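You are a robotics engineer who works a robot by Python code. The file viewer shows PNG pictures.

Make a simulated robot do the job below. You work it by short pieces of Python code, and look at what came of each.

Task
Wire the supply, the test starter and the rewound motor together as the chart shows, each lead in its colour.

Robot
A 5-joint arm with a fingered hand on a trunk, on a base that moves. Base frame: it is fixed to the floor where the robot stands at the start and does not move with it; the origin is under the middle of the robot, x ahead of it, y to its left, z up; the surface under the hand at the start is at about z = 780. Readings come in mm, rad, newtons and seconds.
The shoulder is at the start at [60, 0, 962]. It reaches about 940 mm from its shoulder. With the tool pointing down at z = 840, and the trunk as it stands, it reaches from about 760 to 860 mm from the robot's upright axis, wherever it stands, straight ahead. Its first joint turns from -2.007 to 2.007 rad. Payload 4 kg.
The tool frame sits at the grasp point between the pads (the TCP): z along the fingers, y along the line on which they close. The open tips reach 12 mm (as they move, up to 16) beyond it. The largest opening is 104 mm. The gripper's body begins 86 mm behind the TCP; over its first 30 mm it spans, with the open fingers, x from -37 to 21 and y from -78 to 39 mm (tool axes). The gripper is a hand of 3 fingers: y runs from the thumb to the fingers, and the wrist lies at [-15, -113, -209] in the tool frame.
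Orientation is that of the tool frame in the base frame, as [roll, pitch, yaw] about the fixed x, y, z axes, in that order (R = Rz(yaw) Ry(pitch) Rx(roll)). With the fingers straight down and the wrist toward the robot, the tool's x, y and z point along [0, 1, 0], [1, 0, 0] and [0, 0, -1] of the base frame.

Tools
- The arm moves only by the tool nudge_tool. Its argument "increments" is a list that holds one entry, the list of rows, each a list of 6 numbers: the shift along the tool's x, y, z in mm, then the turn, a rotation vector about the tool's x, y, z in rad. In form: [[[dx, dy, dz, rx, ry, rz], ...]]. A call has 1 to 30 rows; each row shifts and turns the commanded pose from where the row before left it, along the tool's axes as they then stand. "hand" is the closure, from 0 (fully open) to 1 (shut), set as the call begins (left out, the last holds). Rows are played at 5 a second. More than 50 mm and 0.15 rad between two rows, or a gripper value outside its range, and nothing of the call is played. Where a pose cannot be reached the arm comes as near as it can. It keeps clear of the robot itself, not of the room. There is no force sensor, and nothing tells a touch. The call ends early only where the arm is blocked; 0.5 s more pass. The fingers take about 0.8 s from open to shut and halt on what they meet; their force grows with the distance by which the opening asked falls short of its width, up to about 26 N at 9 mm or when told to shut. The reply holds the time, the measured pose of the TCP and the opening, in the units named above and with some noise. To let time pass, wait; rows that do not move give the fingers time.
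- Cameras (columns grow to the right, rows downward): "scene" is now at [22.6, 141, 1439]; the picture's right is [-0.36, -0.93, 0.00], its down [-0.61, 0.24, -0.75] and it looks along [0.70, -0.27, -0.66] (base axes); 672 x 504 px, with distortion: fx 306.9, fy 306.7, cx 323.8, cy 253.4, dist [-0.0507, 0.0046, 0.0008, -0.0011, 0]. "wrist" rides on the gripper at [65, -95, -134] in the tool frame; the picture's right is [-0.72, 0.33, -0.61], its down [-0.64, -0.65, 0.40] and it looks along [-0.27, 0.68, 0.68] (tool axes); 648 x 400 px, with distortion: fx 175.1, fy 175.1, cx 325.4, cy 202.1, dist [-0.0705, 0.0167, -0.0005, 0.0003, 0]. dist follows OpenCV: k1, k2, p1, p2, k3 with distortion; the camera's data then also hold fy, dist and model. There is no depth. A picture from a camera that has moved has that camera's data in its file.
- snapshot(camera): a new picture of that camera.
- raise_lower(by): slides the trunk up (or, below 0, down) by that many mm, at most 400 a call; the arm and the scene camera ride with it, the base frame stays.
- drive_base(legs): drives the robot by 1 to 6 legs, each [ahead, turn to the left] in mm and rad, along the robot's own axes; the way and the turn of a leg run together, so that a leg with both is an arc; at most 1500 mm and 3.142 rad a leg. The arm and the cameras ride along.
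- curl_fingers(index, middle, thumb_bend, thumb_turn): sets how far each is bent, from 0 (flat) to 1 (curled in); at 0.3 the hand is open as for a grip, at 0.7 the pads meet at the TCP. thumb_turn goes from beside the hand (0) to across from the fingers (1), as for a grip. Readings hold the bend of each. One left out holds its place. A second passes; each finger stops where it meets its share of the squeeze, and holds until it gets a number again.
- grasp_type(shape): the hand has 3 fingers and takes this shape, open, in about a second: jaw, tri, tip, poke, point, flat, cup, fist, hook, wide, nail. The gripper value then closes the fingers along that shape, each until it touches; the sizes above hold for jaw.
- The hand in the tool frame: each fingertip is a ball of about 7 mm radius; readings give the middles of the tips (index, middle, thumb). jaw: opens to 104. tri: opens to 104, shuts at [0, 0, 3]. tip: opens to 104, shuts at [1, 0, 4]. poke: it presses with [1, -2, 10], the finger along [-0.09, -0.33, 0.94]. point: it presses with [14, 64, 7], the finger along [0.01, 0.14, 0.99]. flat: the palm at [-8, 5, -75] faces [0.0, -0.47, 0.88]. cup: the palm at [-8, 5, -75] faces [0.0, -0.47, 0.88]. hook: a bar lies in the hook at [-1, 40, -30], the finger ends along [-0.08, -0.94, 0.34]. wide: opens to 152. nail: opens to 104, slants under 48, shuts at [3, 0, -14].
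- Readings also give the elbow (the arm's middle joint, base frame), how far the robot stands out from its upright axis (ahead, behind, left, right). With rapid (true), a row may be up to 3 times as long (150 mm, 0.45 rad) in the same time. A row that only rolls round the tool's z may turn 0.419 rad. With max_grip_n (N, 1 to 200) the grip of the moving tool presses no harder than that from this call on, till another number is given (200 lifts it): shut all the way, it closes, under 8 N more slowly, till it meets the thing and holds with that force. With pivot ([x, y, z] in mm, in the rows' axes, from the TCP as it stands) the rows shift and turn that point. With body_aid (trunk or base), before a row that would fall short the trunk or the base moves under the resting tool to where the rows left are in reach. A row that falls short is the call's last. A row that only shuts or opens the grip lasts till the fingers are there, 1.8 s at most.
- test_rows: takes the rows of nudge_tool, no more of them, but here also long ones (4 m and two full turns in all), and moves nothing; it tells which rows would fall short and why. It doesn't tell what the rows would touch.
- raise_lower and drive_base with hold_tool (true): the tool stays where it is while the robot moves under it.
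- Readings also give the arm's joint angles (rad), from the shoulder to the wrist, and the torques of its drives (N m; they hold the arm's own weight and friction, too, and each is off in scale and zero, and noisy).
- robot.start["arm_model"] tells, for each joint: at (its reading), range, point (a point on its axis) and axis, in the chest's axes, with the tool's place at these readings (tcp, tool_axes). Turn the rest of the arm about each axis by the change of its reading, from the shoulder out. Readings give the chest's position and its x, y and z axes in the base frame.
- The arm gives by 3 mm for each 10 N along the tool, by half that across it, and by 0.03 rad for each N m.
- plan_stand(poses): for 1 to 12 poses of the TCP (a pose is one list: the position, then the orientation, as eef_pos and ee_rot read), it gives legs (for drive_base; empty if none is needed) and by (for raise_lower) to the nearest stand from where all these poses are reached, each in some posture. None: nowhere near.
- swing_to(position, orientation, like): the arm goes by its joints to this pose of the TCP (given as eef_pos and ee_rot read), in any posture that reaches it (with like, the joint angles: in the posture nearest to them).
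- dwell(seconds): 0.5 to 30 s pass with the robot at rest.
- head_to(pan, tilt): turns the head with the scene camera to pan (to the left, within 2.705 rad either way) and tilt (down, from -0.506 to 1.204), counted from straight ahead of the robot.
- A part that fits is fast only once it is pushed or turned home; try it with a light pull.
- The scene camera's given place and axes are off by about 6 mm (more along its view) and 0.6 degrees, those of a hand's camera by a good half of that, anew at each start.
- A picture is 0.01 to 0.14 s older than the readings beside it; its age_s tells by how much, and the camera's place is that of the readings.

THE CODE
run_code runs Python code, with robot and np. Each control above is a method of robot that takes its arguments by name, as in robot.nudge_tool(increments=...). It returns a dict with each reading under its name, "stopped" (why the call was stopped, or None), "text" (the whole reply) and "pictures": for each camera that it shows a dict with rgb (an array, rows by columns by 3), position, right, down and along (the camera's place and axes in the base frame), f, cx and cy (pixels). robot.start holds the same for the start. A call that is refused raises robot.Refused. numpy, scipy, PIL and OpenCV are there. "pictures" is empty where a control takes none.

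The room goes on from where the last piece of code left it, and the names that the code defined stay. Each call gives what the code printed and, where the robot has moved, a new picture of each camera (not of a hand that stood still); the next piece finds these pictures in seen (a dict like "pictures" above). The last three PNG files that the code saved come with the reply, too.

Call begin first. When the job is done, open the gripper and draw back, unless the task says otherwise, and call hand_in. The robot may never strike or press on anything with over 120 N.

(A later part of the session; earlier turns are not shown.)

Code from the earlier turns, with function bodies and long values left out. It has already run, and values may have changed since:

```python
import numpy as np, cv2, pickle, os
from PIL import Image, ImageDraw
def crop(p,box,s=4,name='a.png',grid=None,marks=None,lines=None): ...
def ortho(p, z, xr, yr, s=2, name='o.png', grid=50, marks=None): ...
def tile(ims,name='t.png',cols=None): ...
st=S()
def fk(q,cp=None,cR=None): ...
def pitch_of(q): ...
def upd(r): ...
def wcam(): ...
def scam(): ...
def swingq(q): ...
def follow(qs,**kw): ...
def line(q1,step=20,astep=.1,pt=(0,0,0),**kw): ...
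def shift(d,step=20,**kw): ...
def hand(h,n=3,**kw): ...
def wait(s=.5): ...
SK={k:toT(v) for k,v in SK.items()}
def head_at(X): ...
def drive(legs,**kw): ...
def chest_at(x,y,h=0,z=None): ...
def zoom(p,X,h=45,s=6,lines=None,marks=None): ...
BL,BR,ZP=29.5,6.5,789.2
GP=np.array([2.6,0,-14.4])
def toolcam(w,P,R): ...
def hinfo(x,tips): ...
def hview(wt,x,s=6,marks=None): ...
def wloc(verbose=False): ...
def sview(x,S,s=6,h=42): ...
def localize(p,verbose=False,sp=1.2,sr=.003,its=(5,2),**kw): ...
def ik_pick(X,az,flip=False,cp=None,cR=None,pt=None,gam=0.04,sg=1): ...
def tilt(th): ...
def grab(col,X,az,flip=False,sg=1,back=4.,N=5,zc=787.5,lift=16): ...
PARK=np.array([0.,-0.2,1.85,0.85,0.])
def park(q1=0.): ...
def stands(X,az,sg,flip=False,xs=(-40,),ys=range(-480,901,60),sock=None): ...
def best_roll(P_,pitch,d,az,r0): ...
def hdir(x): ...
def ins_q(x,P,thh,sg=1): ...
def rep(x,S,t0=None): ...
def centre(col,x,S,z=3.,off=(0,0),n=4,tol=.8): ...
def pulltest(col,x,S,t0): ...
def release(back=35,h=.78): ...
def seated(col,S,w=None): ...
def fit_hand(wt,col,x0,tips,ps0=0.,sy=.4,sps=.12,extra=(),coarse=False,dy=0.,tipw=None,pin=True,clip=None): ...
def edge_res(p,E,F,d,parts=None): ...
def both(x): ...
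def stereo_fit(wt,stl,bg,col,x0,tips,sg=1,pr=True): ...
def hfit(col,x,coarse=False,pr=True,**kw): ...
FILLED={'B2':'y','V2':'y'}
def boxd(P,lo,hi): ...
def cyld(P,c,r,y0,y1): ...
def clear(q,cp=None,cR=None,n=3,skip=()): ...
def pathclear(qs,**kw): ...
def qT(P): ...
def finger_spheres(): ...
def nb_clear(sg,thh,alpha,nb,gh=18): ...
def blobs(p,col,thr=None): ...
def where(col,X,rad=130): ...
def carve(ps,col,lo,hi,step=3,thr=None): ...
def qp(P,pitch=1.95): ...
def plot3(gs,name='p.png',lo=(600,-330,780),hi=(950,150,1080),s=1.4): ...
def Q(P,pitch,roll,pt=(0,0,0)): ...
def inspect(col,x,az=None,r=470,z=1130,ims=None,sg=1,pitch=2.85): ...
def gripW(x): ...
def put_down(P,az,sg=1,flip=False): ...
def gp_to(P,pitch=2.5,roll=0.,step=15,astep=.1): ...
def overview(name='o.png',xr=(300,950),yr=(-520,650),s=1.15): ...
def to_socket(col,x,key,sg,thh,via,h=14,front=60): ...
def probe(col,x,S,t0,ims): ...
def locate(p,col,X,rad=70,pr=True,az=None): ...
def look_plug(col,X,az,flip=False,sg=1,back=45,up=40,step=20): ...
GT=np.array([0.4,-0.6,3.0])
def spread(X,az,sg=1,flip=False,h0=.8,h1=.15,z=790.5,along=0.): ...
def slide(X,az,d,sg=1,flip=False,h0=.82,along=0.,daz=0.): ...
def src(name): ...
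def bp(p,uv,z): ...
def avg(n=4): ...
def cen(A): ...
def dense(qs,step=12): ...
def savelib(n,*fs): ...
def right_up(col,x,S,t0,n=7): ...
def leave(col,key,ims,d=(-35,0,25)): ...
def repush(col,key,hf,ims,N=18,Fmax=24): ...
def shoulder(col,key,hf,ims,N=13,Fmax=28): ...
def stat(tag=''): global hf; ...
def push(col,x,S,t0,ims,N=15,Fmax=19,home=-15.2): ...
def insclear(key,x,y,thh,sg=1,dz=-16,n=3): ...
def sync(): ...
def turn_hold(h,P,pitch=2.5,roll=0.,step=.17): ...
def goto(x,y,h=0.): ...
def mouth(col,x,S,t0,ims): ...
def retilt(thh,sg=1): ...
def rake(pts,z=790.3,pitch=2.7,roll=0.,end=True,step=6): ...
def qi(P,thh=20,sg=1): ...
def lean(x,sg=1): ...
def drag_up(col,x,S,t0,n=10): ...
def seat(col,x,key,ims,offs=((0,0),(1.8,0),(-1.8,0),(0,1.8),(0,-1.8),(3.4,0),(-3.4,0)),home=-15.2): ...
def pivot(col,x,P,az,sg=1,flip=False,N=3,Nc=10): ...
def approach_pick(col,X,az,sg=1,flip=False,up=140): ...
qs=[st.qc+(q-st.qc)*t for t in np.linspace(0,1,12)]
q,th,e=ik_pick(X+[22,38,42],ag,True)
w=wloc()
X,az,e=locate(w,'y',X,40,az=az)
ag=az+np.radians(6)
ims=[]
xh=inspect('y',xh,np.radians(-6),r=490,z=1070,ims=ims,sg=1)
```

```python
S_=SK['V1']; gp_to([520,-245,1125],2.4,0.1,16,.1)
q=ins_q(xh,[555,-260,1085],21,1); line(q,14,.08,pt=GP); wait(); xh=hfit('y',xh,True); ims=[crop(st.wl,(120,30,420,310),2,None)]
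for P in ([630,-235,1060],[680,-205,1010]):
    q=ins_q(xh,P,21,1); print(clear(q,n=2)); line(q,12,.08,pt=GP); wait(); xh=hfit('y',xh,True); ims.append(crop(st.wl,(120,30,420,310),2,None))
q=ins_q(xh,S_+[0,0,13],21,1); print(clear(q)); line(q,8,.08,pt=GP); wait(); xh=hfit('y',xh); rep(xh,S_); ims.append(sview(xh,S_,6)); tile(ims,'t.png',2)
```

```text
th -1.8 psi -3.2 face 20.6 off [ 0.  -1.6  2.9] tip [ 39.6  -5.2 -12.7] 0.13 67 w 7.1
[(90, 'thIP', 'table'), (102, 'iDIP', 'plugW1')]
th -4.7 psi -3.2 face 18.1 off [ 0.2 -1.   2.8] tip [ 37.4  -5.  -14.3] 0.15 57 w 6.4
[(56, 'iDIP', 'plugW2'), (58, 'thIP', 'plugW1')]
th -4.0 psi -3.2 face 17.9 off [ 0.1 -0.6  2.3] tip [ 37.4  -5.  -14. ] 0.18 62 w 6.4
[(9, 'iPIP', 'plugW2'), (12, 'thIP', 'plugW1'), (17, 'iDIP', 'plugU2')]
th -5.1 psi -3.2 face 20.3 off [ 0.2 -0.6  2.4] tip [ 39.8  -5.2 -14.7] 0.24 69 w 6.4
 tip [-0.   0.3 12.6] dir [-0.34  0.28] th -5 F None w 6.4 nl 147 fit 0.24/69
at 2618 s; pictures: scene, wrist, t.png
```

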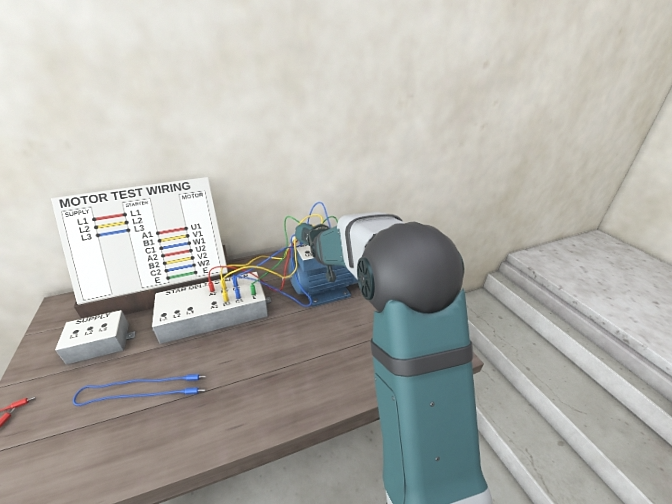

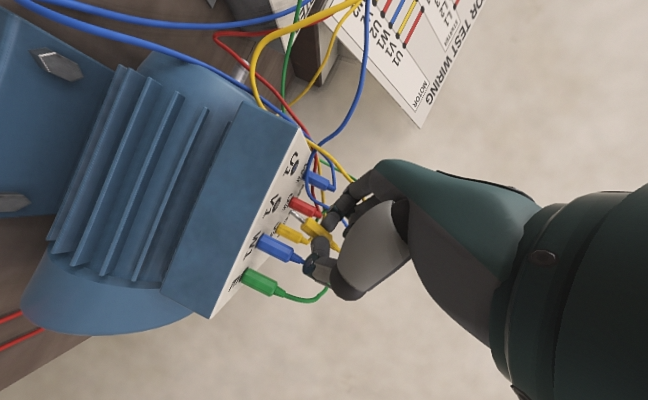

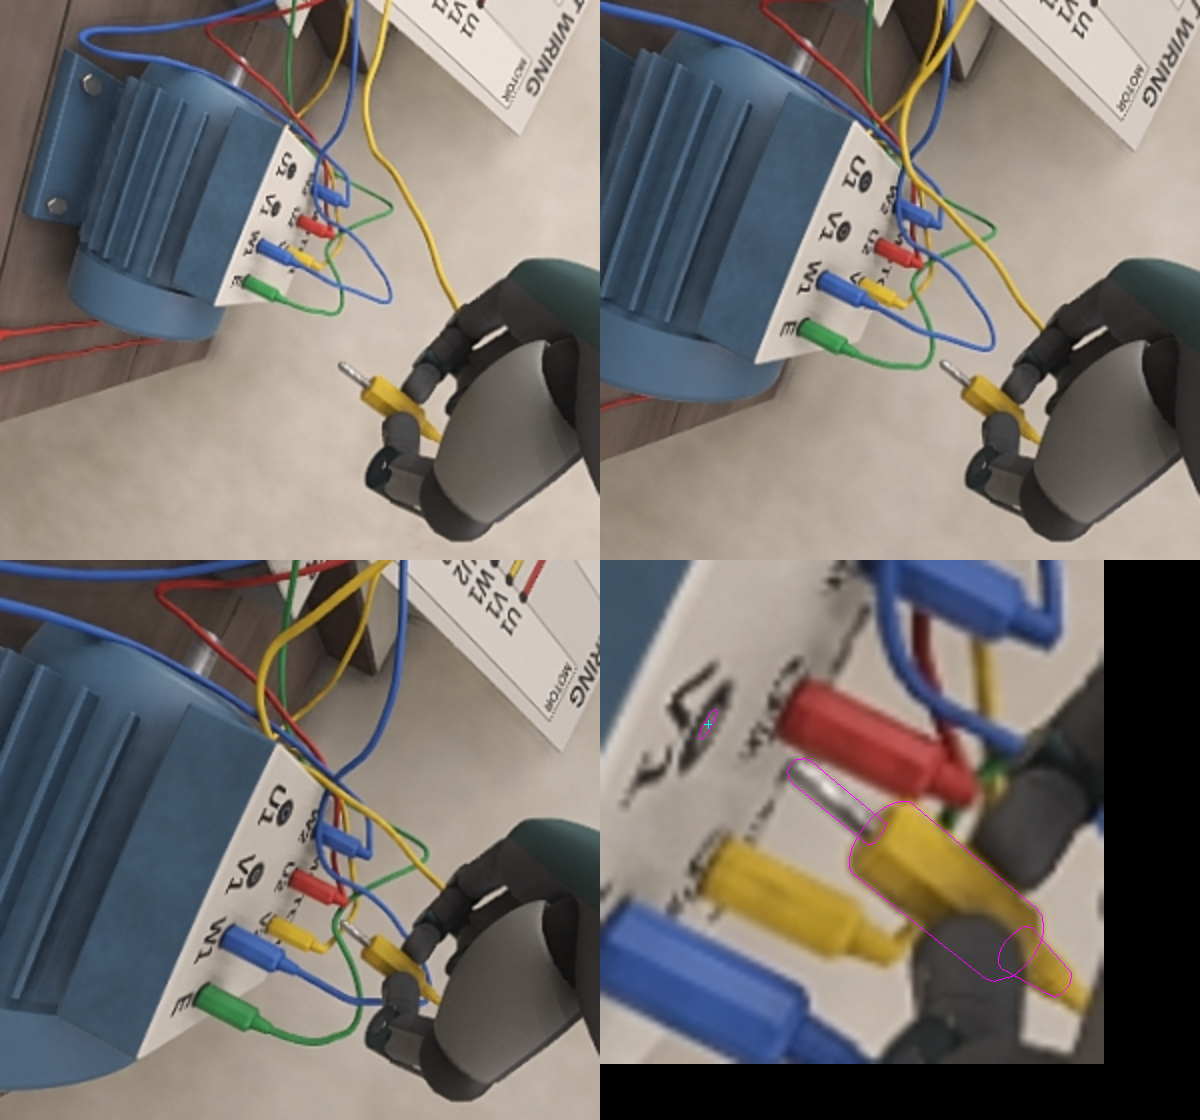

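```python
print(clear(ins_q(xh,S_+[0,0,-1],21,1)))
ims=[]; xh,ok=seat('y',xh,'V1',ims,offs=((0,0),(1.8,0),(-1.8,0))); print(hinfo(xh,st.tips)); tile(ims,'t.png')
```

```text
[(1, 'iPIP', 'plugW2'), (7, 'thIP', 'plugW1'), (14, 'iDIP', 'plugU2')]
 tip [-1.   0.7  3.1] dir [-0.35  0.29] th -6 F None w 6.5 nl 135 fit 0.20/70
 tip [-0.5 -0.8  3.9] dir [-0.34  0.28] th -5 F None w 6.5 nl 134 fit 0.18/70
 tip [-0.   0.5  3.8] dir [-0.35  0.29] th -6 F None w 6.5 nl 135 fit 0.19/70
 tip [1.1 0.1 4.9] dir [-0.35  0.29] th -6 F [-0.1  0.1  0.3] w 6.5 nl 140 fit 0.20/55
 tip [-0.2  0.6  1. ] dir [-0.35  0.29] th -6 F [-0.  -0.1  0.4] w 6.5 nl 137 fit 0.17/70
 tip [ 0.5 -0.1  2.7] dir [-0.36  0.31] th -7 F [ 0.1 -0.4  2.3] w 6.5 nl 131 fit 0.23/55
 tip [-0.7  0.6  0.6] dir [-0.37  0.31] th -8 F [ 0.8 -0.6  3.5] w 6.4 nl 134 fit 0.21/65
 tip [-0.3  0.2  4. ] dir [-0.33  0.27] th -4 F [ 0.8 -0.9  4. ] w 6.5 nl 128 fit 0.24/49
 tip [-1.4  1.4  0.4] dir [-0.3   0.24] th -1 F [ 1.9 -0.9  3.9] w 6.4 nl 142 fit 0.22/63
 tip [-1.1  1.6  0.3] dir [-0.24  0.18] th 4 F [ 1.  -0.7  3.9] w 6.5 nl 136 fit 0.14/63
 tip [-1.1  2.2 -0.4] dir [-0.21  0.15] th 7 F [ 1.2 -1.   3.2] w 5.8 nl 137 fit 0.18/61
 tip [-1.5  2.  -0.2] dir [-0.17  0.1 ] th 10 F [ 0.3 -1.1  3.2] w 5.0 nl 146 fit 0.15/61
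 tip [-1.9  2.  -0.3] dir [-0.13  0.06] th 13 F [-0.4 -1.1  3.8] w 4.9 nl 152 fit 0.14/60
 tip [-2.2  1.8 -1. ] dir [-0.09  0.01] th 17 F [-0.6 -1.4  3. ] w 4.9 nl 155 fit 0.11/59
 tip [-1.3  1.5 -1.6] dir [-0.03 -0.04] th 21 F [-1.  -1.4  2.1] w 4.9 nl 157 fit 0.13/62
 tip [-0.7  0.8 -2. ] dir [-0.02 -0.06] th 23 F [-1.6 -0.2  2.6] w 4.9 nl 158 fit 0.15/60
 tip [-0.3  0.1 -3.1] dir [-0.01 -0.07] th 24 F [-2.7  0.1  1.5] w 5.6 nl 153 fit 0.10/60
 tip [ 0.2 -0.1 -3.9] dir [-0.   -0.07] th 24 F [-0.9  0.   2.3] w 5.5 nl 147 fit 0.12/60
 tip [-1.6  0.4 -5.3] dir [-0.04 -0.04] th 21 F [-0.8  0.8  3.6] w 5.2 nl 148 fit 0.12/60
 tip [-2.6  0.1 -7.7] dir [-0.07 -0.  ] th 18 F [-0.5  1.   3.7] w 4.3 nl 151 fit 0.14/58
 tip [-2.6  0.3 -9.9] dir [-0.07 -0.01] th 19 F [-1.   0.3  4.6] w 4.4 nl 145 fit 0.17/58
 tip [ -3.8   0.7 -10. ] dir [-0.09  0.02] th 16 F [0.3 0.8 6.8] w 4.3 nl 141 fit 0.13/56
 tip [ -3.1   0.3 -10.9] dir [-0.07 -0.  ] th 18 F [ 0.1 -0.2  8.5] w 4.3 nl 143 fit 0.20/53
 tip [ -2.9   0.6 -11.1] dir [-0.08  0.  ] th 18 F [ 0.3 -0.7 10.1] w 4.3 nl 142 fit 0.16/53
 tip [ -2.1  -0.2 -12. ] dir [-0.04 -0.03] th 20 F [ 0.2 -1.6 11.7] w 4.1 nl 145 fit 0.20/50
 tip [ -2.8   0.7 -12.1] dir [-0.1   0.03] th 16 F [-0.4  0.4 11.6] w 4.1 nl 140 fit 0.23/43
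 tip [ -2.8   0.1 -15.2] dir [-0.08  0.01] th 18 F [ 0.3 -1.   9.6] w 4.0 nl 147 fit 0.23/45
 tip [ -2.5   0.3 -16.3] dir [-0.08  0.01] th 17 F [-0.5 -1.8 12.6] w 4.0 nl 142 fit 0.27/47
 tip [ -3.3   1.2 -16.7] dir [-0.14  0.06] th 13 F [-1.2 -0.3 -4.9] w 3.5 nl 147 fit 0.28/51
holds True
th 17.2 psi -3.2 face 10.1 off [-0.8 -1.5  2.2] tip [28.6 -4.7 -3. ]
at 2641 s; pictures: scene, wrist, t.png
```

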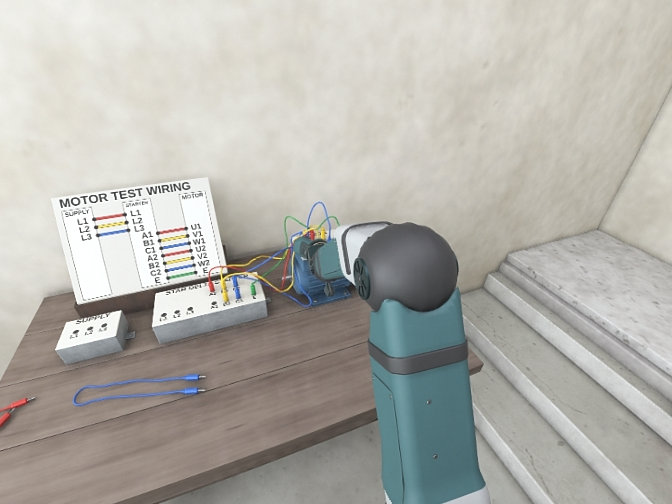

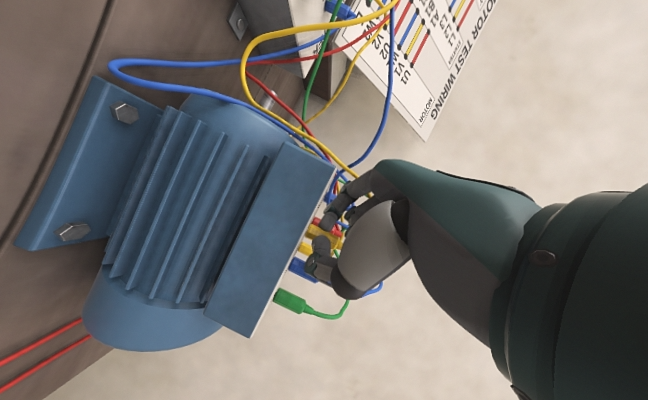

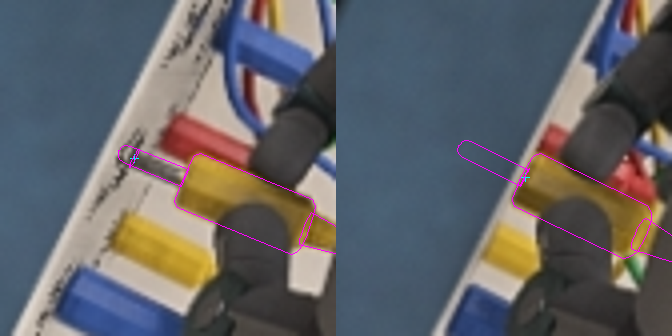

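```python
ims=[]
leave('y','V1',ims,d=(-35,0,20))
print(FILLED)
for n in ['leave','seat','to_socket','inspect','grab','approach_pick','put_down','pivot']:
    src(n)
```

```text
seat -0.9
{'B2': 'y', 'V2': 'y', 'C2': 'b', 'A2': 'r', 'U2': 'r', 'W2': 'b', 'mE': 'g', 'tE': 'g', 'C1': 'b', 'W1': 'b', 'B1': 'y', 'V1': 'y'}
at 2648 s; pictures: scene, wrist
```

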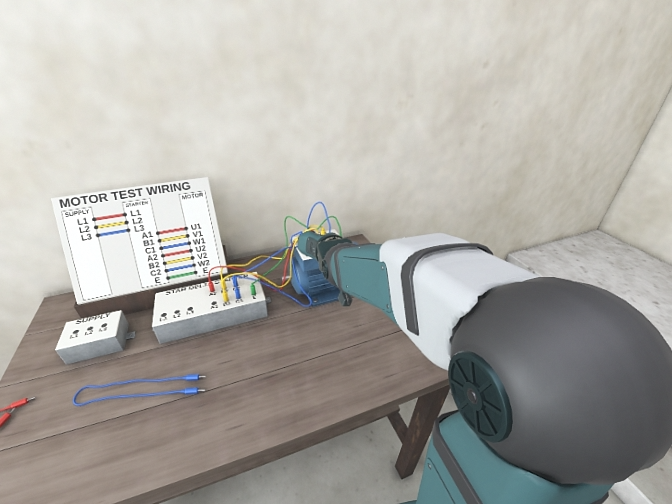

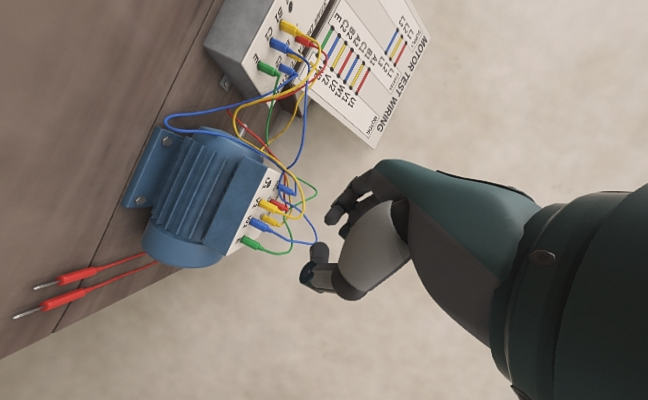

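```python
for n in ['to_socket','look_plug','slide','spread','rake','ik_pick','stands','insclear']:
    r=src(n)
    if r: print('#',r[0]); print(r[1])
gp_to([540,-200,1080],2.3,-.3); park(1.0); head_at([700,-150,900]); wait()
sc,n=localize(scam()); zoom(sc,np.array([707,-200,970.]),70,6).save('a.png'); overview('o.png')
```

```text
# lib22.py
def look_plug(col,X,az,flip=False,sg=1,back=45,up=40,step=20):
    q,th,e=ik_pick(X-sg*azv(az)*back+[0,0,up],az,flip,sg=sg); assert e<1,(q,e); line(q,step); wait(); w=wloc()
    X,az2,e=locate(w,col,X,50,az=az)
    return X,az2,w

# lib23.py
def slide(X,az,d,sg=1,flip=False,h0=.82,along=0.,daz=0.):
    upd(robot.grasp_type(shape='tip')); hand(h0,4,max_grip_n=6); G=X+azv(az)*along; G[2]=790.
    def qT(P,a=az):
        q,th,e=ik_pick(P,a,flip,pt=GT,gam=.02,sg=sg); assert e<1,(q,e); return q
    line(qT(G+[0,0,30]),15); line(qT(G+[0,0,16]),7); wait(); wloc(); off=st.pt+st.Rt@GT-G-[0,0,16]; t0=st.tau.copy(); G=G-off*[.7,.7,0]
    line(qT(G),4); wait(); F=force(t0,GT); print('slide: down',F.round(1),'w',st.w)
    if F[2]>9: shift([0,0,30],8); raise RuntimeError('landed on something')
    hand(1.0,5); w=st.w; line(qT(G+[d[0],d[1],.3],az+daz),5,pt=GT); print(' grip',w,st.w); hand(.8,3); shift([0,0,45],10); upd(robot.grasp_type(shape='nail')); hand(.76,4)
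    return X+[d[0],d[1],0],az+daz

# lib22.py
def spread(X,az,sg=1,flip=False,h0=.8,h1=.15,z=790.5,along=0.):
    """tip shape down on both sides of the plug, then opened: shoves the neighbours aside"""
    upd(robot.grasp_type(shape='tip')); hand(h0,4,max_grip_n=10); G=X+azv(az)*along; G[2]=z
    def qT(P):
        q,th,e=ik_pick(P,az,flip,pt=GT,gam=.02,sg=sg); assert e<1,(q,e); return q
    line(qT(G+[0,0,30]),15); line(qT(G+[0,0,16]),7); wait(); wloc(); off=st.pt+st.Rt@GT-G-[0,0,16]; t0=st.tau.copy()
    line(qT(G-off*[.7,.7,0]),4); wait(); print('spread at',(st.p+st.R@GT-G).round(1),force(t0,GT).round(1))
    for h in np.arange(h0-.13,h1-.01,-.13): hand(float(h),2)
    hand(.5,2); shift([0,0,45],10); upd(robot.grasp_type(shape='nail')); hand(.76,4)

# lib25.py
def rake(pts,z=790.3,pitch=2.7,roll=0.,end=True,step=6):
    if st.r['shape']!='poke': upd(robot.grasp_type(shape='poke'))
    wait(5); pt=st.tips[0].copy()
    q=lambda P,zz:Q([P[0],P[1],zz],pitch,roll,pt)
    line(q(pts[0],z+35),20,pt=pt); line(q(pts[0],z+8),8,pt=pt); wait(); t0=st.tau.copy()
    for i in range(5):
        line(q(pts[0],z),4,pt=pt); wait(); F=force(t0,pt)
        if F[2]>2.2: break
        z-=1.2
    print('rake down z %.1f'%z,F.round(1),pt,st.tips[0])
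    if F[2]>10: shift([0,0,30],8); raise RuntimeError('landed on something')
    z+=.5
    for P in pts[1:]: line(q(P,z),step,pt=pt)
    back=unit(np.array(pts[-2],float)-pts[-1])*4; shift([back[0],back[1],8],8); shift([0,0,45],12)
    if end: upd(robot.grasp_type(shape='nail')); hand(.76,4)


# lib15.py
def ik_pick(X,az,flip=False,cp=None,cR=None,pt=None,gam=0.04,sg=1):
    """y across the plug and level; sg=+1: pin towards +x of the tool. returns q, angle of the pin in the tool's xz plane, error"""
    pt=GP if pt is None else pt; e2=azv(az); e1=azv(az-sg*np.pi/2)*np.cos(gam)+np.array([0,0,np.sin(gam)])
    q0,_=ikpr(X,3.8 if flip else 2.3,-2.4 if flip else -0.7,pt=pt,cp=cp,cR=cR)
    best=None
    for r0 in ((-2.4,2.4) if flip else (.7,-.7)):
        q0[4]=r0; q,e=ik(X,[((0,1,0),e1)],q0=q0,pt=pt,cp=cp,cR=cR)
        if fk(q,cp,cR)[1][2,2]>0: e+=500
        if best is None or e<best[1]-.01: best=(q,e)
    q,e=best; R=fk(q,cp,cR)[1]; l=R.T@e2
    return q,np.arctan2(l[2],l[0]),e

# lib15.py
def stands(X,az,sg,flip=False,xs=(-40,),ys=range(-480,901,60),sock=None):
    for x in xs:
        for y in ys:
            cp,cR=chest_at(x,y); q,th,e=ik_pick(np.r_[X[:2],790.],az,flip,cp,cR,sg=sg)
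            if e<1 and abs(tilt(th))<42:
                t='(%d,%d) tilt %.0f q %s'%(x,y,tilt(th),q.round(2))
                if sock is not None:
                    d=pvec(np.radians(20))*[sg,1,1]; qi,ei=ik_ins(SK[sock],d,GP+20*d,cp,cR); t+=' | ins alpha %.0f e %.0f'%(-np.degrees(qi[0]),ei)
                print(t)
at 2655 s; pictures: scene, wrist, a.png, o.png
```

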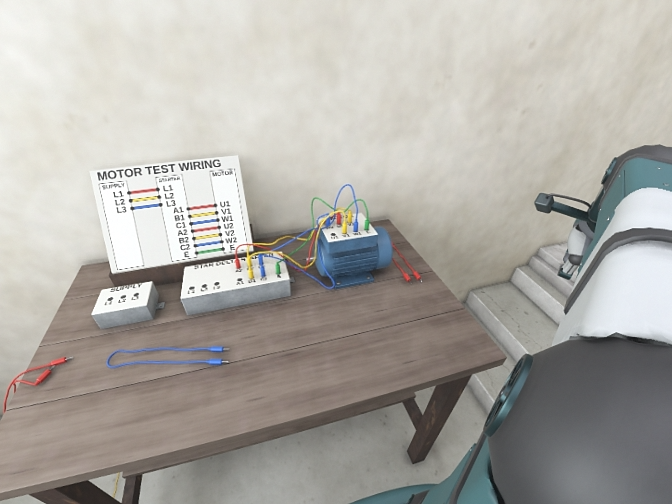

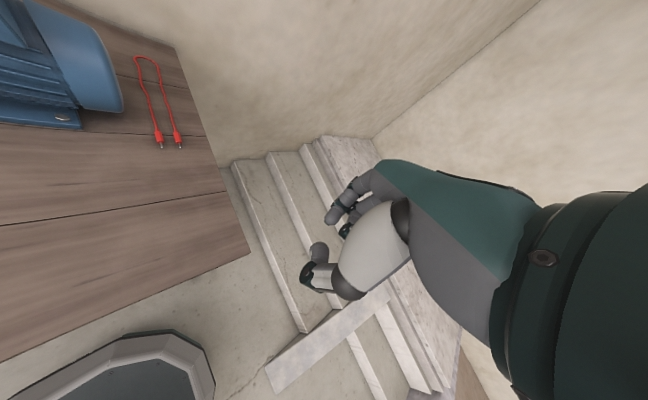

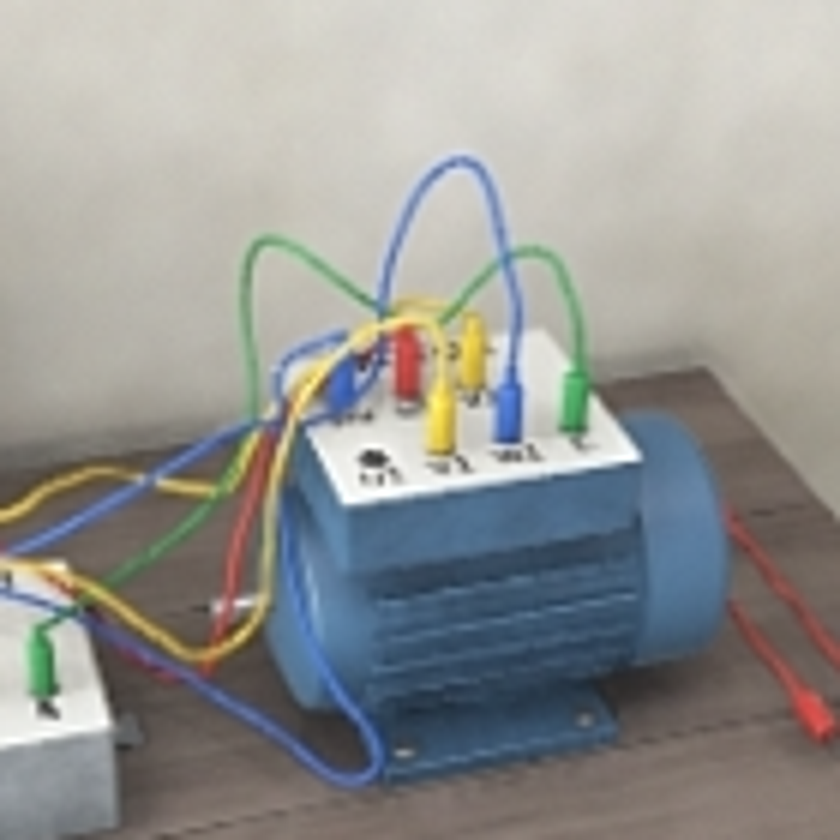

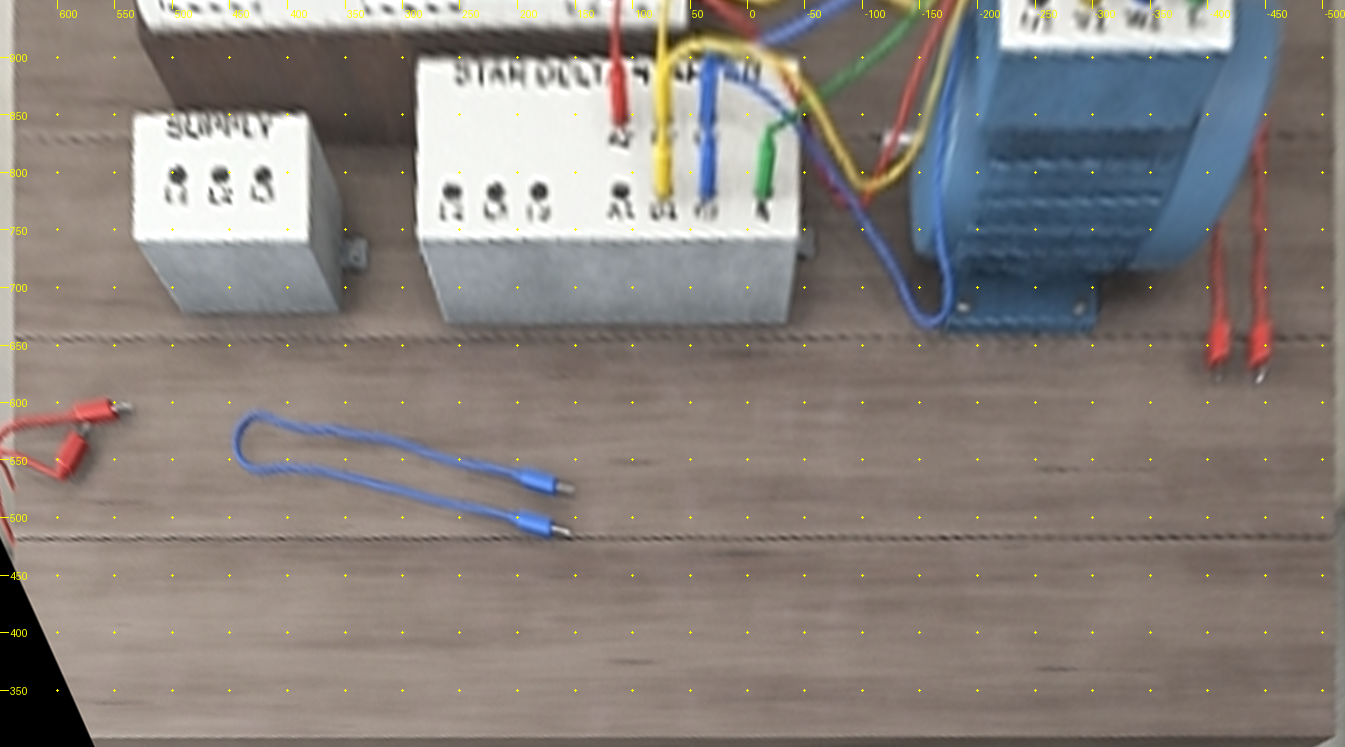

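```python
import inspect as _i
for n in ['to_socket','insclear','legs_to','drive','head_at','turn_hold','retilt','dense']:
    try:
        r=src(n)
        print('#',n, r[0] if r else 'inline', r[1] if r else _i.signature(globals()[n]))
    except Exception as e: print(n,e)
X1,a1,e=locate(st.sc,'r',[655,-408,ZP],25,az=np.radians(178))
X2,a2,e=locate(st.sc,'r',[655,-444,ZP],25,az=np.radians(178))
for X in (X1,np.array([520,-400,790.])):
    print(X)
    stands(X,np.radians(178),-1,xs=(60,100,125),ys=range(-100,301,50))
```

```text
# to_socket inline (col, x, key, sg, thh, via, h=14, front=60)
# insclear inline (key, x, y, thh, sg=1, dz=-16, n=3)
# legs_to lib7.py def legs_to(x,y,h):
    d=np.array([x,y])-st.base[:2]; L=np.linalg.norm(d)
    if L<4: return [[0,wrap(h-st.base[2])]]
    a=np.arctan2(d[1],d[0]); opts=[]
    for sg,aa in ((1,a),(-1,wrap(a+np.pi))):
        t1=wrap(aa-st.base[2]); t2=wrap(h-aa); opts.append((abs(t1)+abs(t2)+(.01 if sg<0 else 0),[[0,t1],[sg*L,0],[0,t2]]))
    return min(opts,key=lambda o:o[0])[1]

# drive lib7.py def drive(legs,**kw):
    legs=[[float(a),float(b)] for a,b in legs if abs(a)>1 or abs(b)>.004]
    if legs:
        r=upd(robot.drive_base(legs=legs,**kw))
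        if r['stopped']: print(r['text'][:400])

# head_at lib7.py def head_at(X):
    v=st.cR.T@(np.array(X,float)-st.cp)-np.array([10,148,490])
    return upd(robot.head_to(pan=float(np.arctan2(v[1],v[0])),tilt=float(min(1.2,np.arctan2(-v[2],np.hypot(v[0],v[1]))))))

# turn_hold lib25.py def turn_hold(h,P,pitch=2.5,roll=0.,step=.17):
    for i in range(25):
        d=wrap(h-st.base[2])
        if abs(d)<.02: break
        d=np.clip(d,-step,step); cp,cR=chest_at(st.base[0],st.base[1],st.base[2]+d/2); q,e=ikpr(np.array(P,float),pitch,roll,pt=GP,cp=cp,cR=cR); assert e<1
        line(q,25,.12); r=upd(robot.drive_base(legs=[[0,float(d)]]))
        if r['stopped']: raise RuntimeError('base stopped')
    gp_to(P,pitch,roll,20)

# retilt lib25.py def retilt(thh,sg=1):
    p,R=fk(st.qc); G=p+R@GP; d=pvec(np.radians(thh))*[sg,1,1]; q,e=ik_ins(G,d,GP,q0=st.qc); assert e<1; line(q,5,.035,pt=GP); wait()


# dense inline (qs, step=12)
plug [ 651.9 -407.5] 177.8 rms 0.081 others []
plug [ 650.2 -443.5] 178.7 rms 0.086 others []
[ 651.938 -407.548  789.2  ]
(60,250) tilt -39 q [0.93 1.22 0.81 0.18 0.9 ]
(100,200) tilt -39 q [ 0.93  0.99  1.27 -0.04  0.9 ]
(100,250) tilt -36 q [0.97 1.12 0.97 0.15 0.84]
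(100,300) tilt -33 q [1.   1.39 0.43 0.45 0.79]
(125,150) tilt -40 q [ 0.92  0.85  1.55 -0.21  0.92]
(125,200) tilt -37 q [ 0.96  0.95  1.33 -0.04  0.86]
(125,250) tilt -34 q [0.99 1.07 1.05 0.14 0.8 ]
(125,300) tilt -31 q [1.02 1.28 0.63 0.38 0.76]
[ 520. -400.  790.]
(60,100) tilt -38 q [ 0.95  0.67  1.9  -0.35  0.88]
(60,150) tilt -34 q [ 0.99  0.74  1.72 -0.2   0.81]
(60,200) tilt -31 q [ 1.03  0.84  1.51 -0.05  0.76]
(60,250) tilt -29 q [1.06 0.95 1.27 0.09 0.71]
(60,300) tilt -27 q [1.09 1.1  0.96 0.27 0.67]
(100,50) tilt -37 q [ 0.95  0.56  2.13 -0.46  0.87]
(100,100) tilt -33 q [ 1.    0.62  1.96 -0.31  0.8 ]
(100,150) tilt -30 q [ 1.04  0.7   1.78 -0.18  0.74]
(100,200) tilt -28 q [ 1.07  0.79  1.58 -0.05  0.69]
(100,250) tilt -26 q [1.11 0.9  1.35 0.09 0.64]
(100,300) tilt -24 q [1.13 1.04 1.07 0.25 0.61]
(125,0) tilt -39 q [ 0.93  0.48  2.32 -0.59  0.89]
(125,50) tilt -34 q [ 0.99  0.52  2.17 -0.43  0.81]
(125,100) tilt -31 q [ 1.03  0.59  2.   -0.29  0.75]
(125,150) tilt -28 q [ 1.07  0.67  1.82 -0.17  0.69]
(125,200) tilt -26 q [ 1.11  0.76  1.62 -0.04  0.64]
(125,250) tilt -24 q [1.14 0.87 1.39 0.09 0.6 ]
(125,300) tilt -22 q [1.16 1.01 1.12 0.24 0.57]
at 2655 s; pictures: none, as the robot has not moved
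```

```python
cp,cR=chest_at(125,230)
for X in (X1,X2,np.array([530,-400,790.])):
    for kw in ({},dict(pt=GT,gam=.02)):
        q,th,e=ik_pick(np.r_[X[:2],790.],np.radians(178),False,cp,cR,sg=-1,**kw); print(q.round(2),round(tilt(th)),round(e,1),clear(q,cp,cR,skip=('table',)),clear(q,cp,cR,n=2))
park(0.); goto(55,230,0); drive([[70,0]]); print(st.base,st.cp); head_at([650,-400,790]); wait()
sc,n=localize(scam()); ortho(sc,786,(400,950),(-520,-100),1.6,'o.png')
```

```text
[0.98 1.02 1.17 0.06 0.83] -35 0.0 [(16, 'cam', 'tbox'), (27, 'thenar2', 'motor'), (49, 'cam', 'plugmE')] [(16, 'cam', 'tbox'), (20, 'palm4', 'table')]
[0.99 0.98 1.18 0.13 0.81] -33 0.0 [(20, 'cam', 'tbox'), (29, 'thIP', 'motor'), (49, 'cam', 'plugmE')] [(20, 'cam', 'tbox'), (29, 'thIP', 'motor')]
[1.   1.12 0.95 0.2  0.79] -33 0.0 [(27, 'cam', 'tbox'), (31, 'cam', 'motor'), (63, 'cam', 'plugmE')] [(21, 'palm4', 'table'), (27, 'cam', 'tbox')]
[1.01 1.09 0.95 0.26 0.78] -31 0.0 [(32, 'cam', 'tbox'), (46, 'cam', 'motor'), (64, 'cam', 'plugmE')] [(32, 'cam', 'tbox'), (36, 'palm4', 'table')]
[1.11 0.83 1.47 0.04 0.64] -25 0.0 [(114, 'cam', 'tbox'), (121, 'cam', 'motor'), (135, 'thIP', 'foot')] [(23, 'thenar2', 'table'), (114, 'cam', 'tbox')]
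[1.12 0.8  1.46 0.1  0.63] -24 0.0 [(117, 'cam', 'tbox'), (131, 'cam', 'motor'), (141, 'thIP', 'foot')] [(41, 'palm4', 'table'), (117, 'cam', 'tbox')]
base [ 56.795 226.353  -0.   ]
[129.28  226.243  -0.   ] [128.364 225.678 966.5  ]
at 2670 s; pictures: scene, wrist, o.png
```

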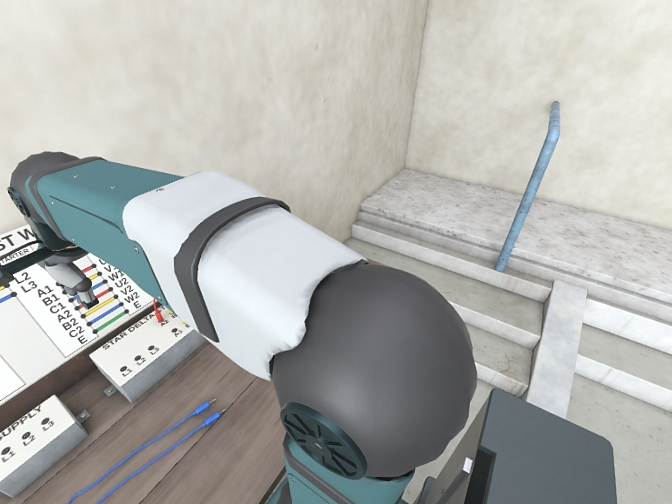

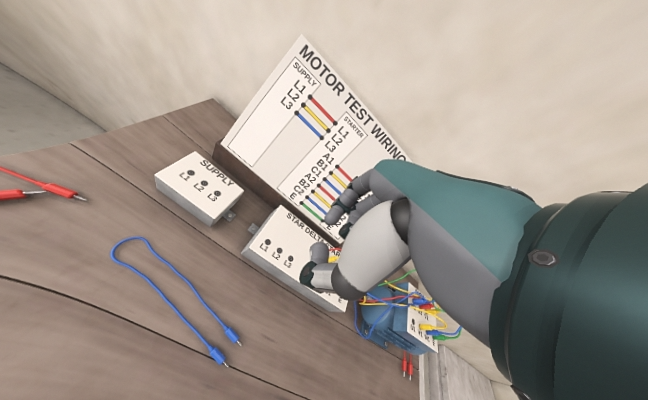

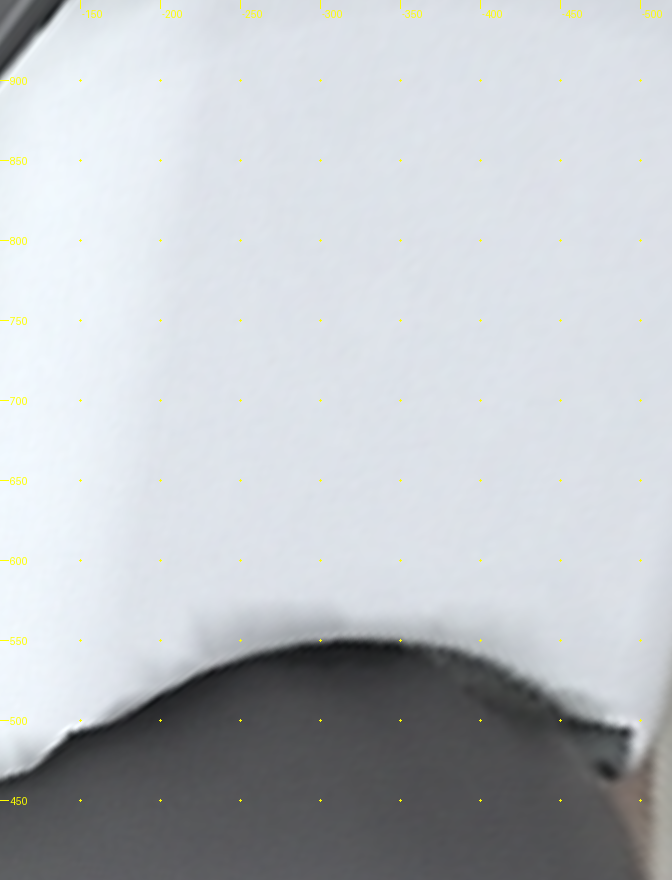

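```python
az=np.radians(178.7)
qa,th,e=ik_pick(np.array([480,-420,930.]),az,False,sg=-1); print(qa.round(2),e,clear(qa))
qb,th,e=ik_pick(np.array([570,-443,835.]),az,False,sg=-1); print(qb.round(2),e,clear(qb))
qc_,th,e=ik_pick(X2+[0,0,30],az,False,sg=-1,pt=GT,gam=.02); print(qc_.round(2),e,clear(qc_))
print(pathclear([st.qc+(qa-st.qc)*t for t in np.linspace(0,1,20)]))
q=PARK.copy(); q[0]=1.1; print(fk(q)[0], pathclear([st.qc+(q-st.qc)*t for t in np.linspace(0,1,20)]),pathclear([q+(qa-q)*t for t in np.linspace(0,1,20)]))
```

```text
[1.19 0.62 1.39 0.38 0.52] 0.00020751842451126838 [(90, 'thIP', 'table'), (185, 'cam', 'tbox'), (195, 'thIP', 'motor')]
[1.09 0.91 1.19 0.24 0.65] 9.09288457017692e-05 [(68, 'thenar2', 'table'), (84, 'cam', 'tbox'), (104, 'thIP', 'motor')]
[1.01 1.03 0.97 0.31 0.76] 0.00016180681078706904 [(35, 'cam', 'tbox'), (50, 'thenar2', 'motor'), (62, 'cam', 'plugmE')]
(31, 'iDIP', 'plugV1')
[ 401.609 -157.689 1103.039] (90, 'thIP', 'table') (90, 'thIP', 'table')
at 2670 s; pictures: none, as the robot has not moved
```

```python
def jmove(q,step=.09):
    q=np.array(q,float); n=max(1,int(np.ceil(np.abs(q-st.qc).max()/step)))
    qs=[st.qc+(q-st.qc)*t for t in np.linspace(0,1,n+1)[1:]]
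    return follow(qs)
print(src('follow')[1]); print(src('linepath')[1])
print(PARK, fk(st.qc)[0])
```

```text
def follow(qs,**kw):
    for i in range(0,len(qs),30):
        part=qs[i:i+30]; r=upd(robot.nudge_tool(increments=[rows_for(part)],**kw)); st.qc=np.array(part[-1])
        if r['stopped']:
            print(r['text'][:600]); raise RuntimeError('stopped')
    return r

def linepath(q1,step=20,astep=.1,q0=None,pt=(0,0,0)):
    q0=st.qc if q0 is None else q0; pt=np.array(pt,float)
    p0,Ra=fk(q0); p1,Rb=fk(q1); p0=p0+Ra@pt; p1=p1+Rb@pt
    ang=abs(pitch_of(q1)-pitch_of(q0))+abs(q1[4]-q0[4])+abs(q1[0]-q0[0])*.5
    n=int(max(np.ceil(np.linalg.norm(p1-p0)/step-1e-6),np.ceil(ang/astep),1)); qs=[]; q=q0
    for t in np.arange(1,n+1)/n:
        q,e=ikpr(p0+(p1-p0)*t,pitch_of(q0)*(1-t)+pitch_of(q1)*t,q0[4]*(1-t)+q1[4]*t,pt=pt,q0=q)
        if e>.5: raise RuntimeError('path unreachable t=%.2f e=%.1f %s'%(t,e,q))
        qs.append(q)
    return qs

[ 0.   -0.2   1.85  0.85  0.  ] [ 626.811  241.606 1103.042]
at 2670 s; pictures: none, as the robot has not moved
```

```python
park(1.15); line(qa,25); line(qb,20); wait(); w=wloc(True)
X2,a2,e=locate(w,'r',X2,22,az=az); X1,a1,e=locate(w,'r',X1,22,az=az)
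ortho(w,789,(560,760),(-520,-320),4,'o.png',marks=[X1,X2])
```

```text
plug [ 648.2 -442.6] 178.8 rms 0.073 others []
plug [ 648.6 -406.9] 179.1 rms 0.089 others []
at 2678 s; pictures: scene, wrist, o.png
```

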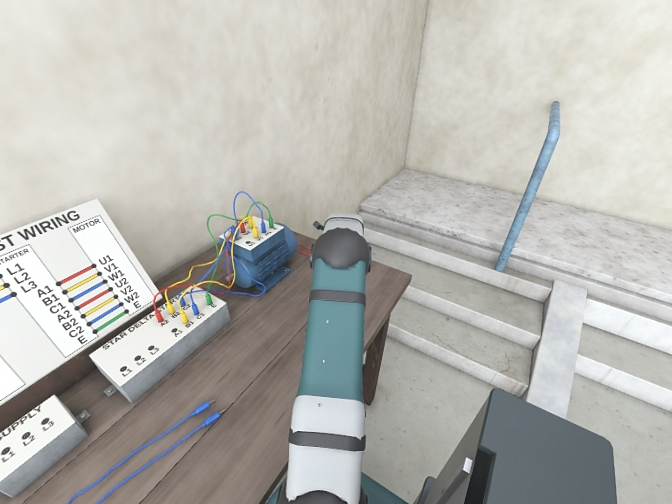

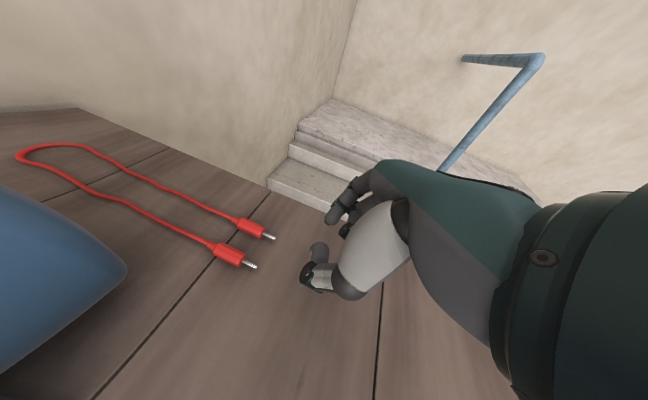

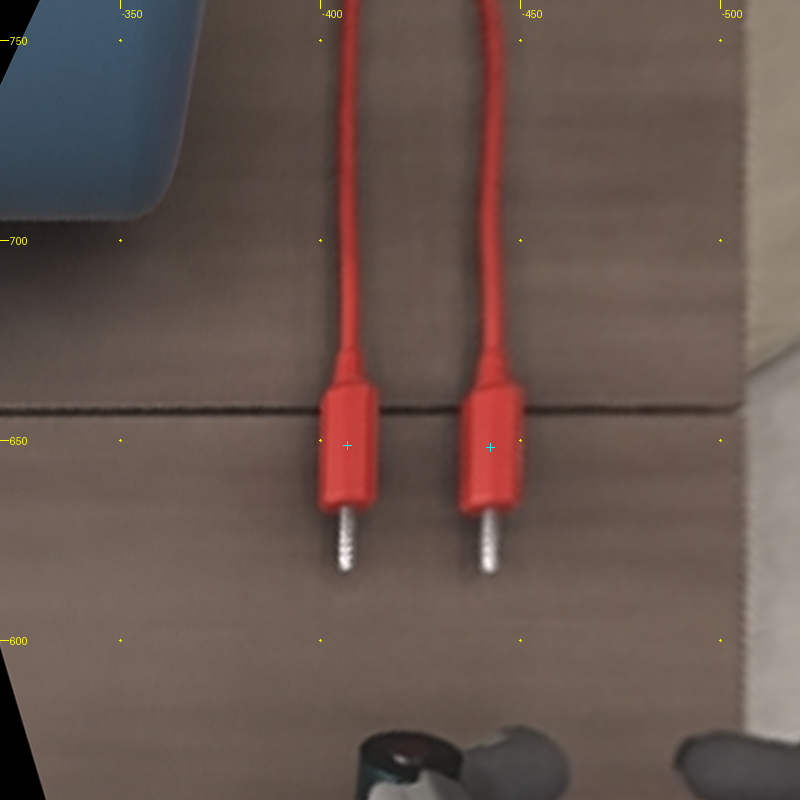

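```python
X,azn=slide(X2,a2,(-120,12),sg=-1)
X,azn,w=look_plug('r',X,azn,False,-1,back=45,up=40)
ortho(w,789,(450,800),(-520,-300),3,'o.png',marks=[X])
```

```text
slide: down [ 0.1 -0.2 -0.2] w 21.4
 grip 12.4 12.0
plug [ 528.1 -431.1] 175.3 rms 0.041 others []
at 2702 s; pictures: scene, wrist, o.png
```

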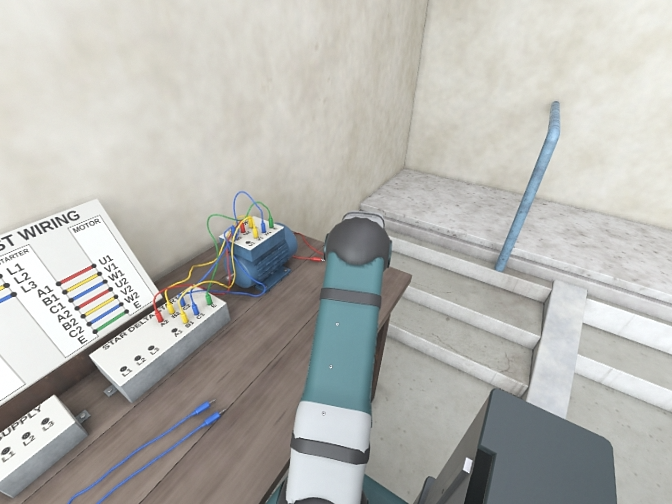

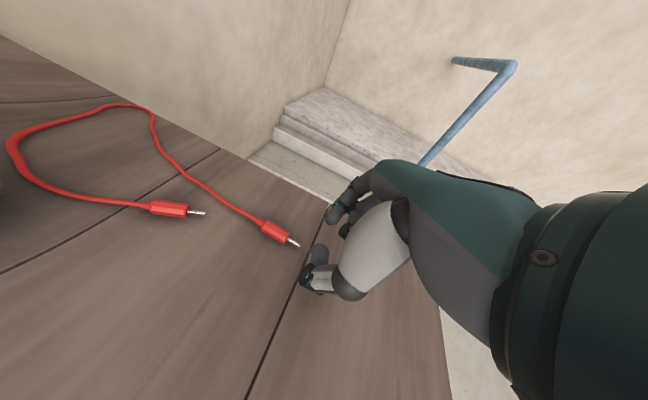

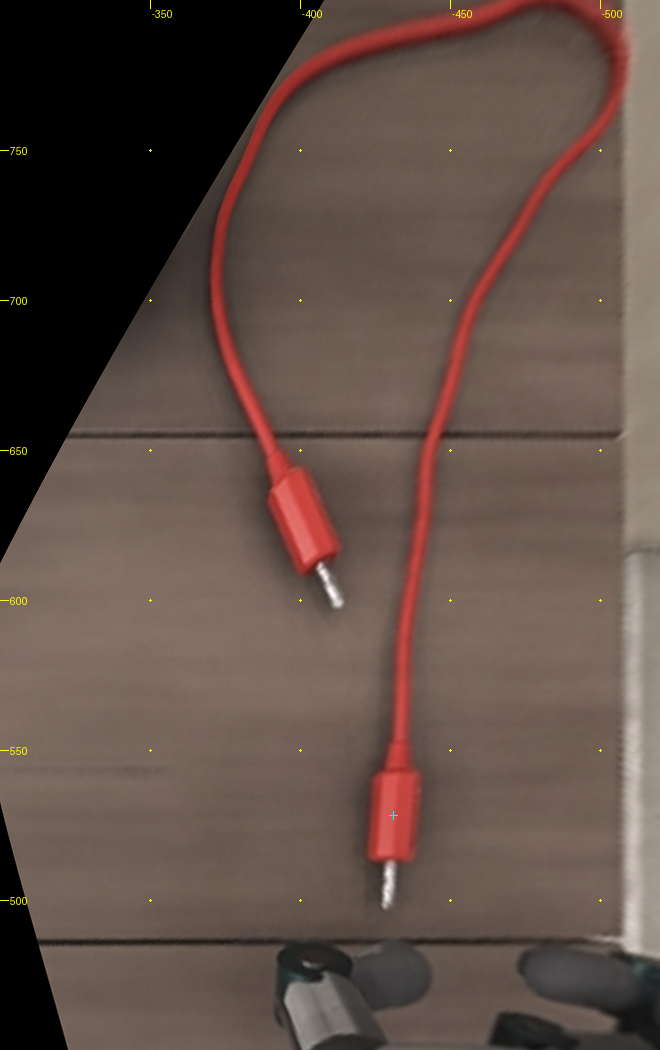

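```python
xh=grab('r',X,azn,False,-1)
print(xh,st.w)
w=wloc(); hview(toolcam(w,st.pt,st.Rt),xh,5).save('a.png')
```

```text
tilt -27 at [-1.3 -0.  -0.1] F [-0.2  0.4  5.2] None
th -152.1 psi -0.0 face 19.5 off [ 0.1 -1.  -0.3] tip [-28.4  -3.  -30.8] 0.27 59 w 8.1
[-14.248  -2.968 -23.321  -2.655  -0.001] 8.1
at 2710 s; pictures: scene, wrist, a.png
```

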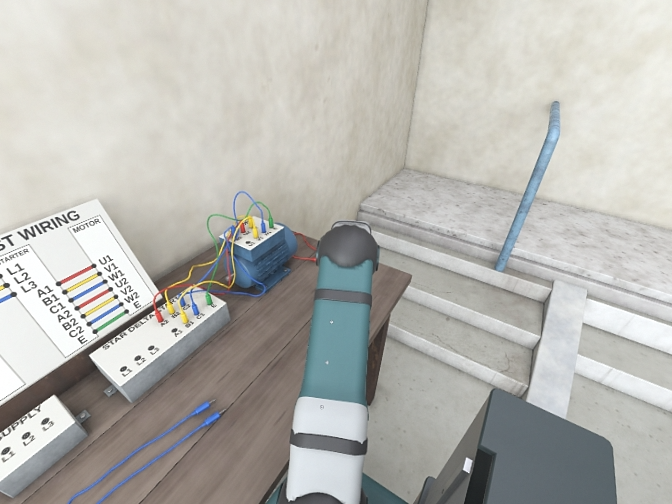

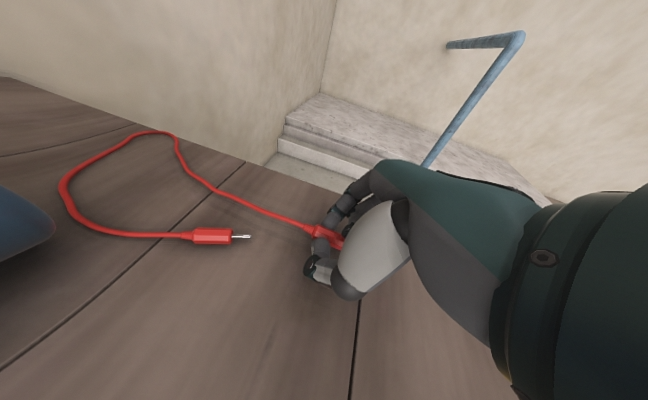

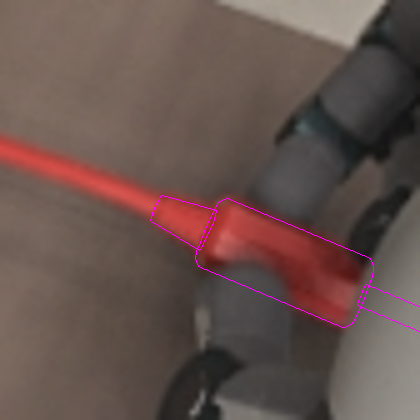

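```python
hand(1.0,2,max_grip_n=10); shift([0,0,80],12)
print(st.qc,pitch_of(st.qc))
gp_to([500,-420,1050],pitch_of(st.qc),.5,15); gp_to([490,-410,1150],2.3,.3,15)
head_at([560,-420,900]); wait(); print(st.w); Image.fromarray(wcam()['rgb']).save('a.png')
```

```text
[1.133 0.747 1.339 0.242 0.672] 2.3284827171897238
7.9
at 2722 s; pictures: scene, wrist, a.png
```

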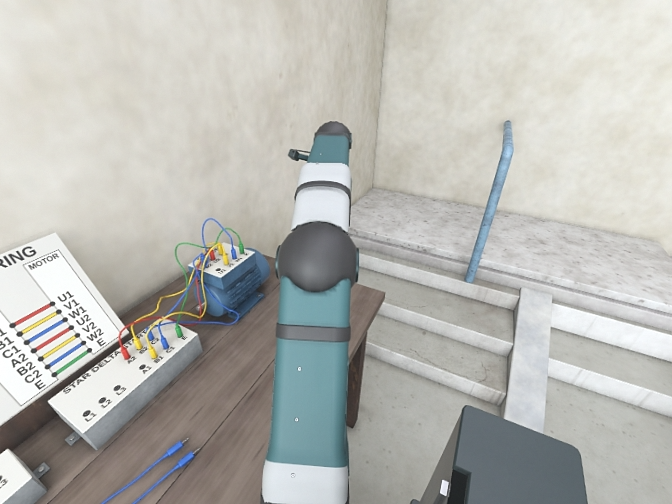

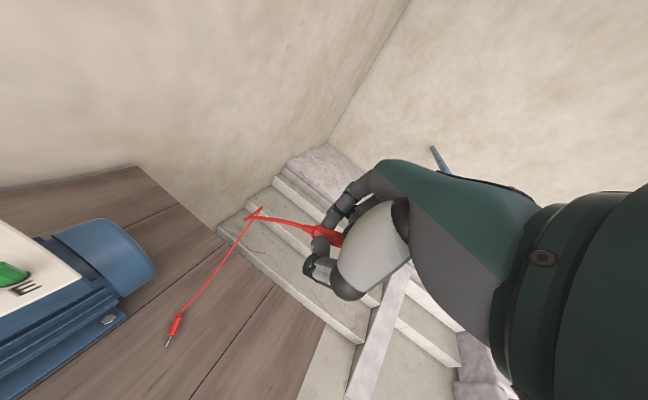

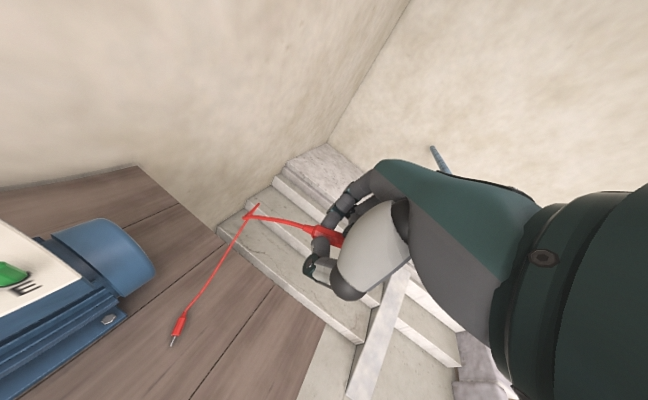

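```python
upd(robot.raise_lower(by=270)); print(st.cp,fk(st.qc)[0])
gp_to([470,-330,1420],2.35,0.,15); wait(5)
drive([[-130,0]]); print(st.base)
gp_to([470,-60,1420],2.4,0.,15); head_at([470,-60,1000]); wait(5); print(st.w)
```

```text
[ 128.788  226.157 1233.9  ] [ 491.39  -411.66  1402.893]
[ -1.421 221.429   0.005]
6.3
at 2751 s; pictures: scene, wrist
```

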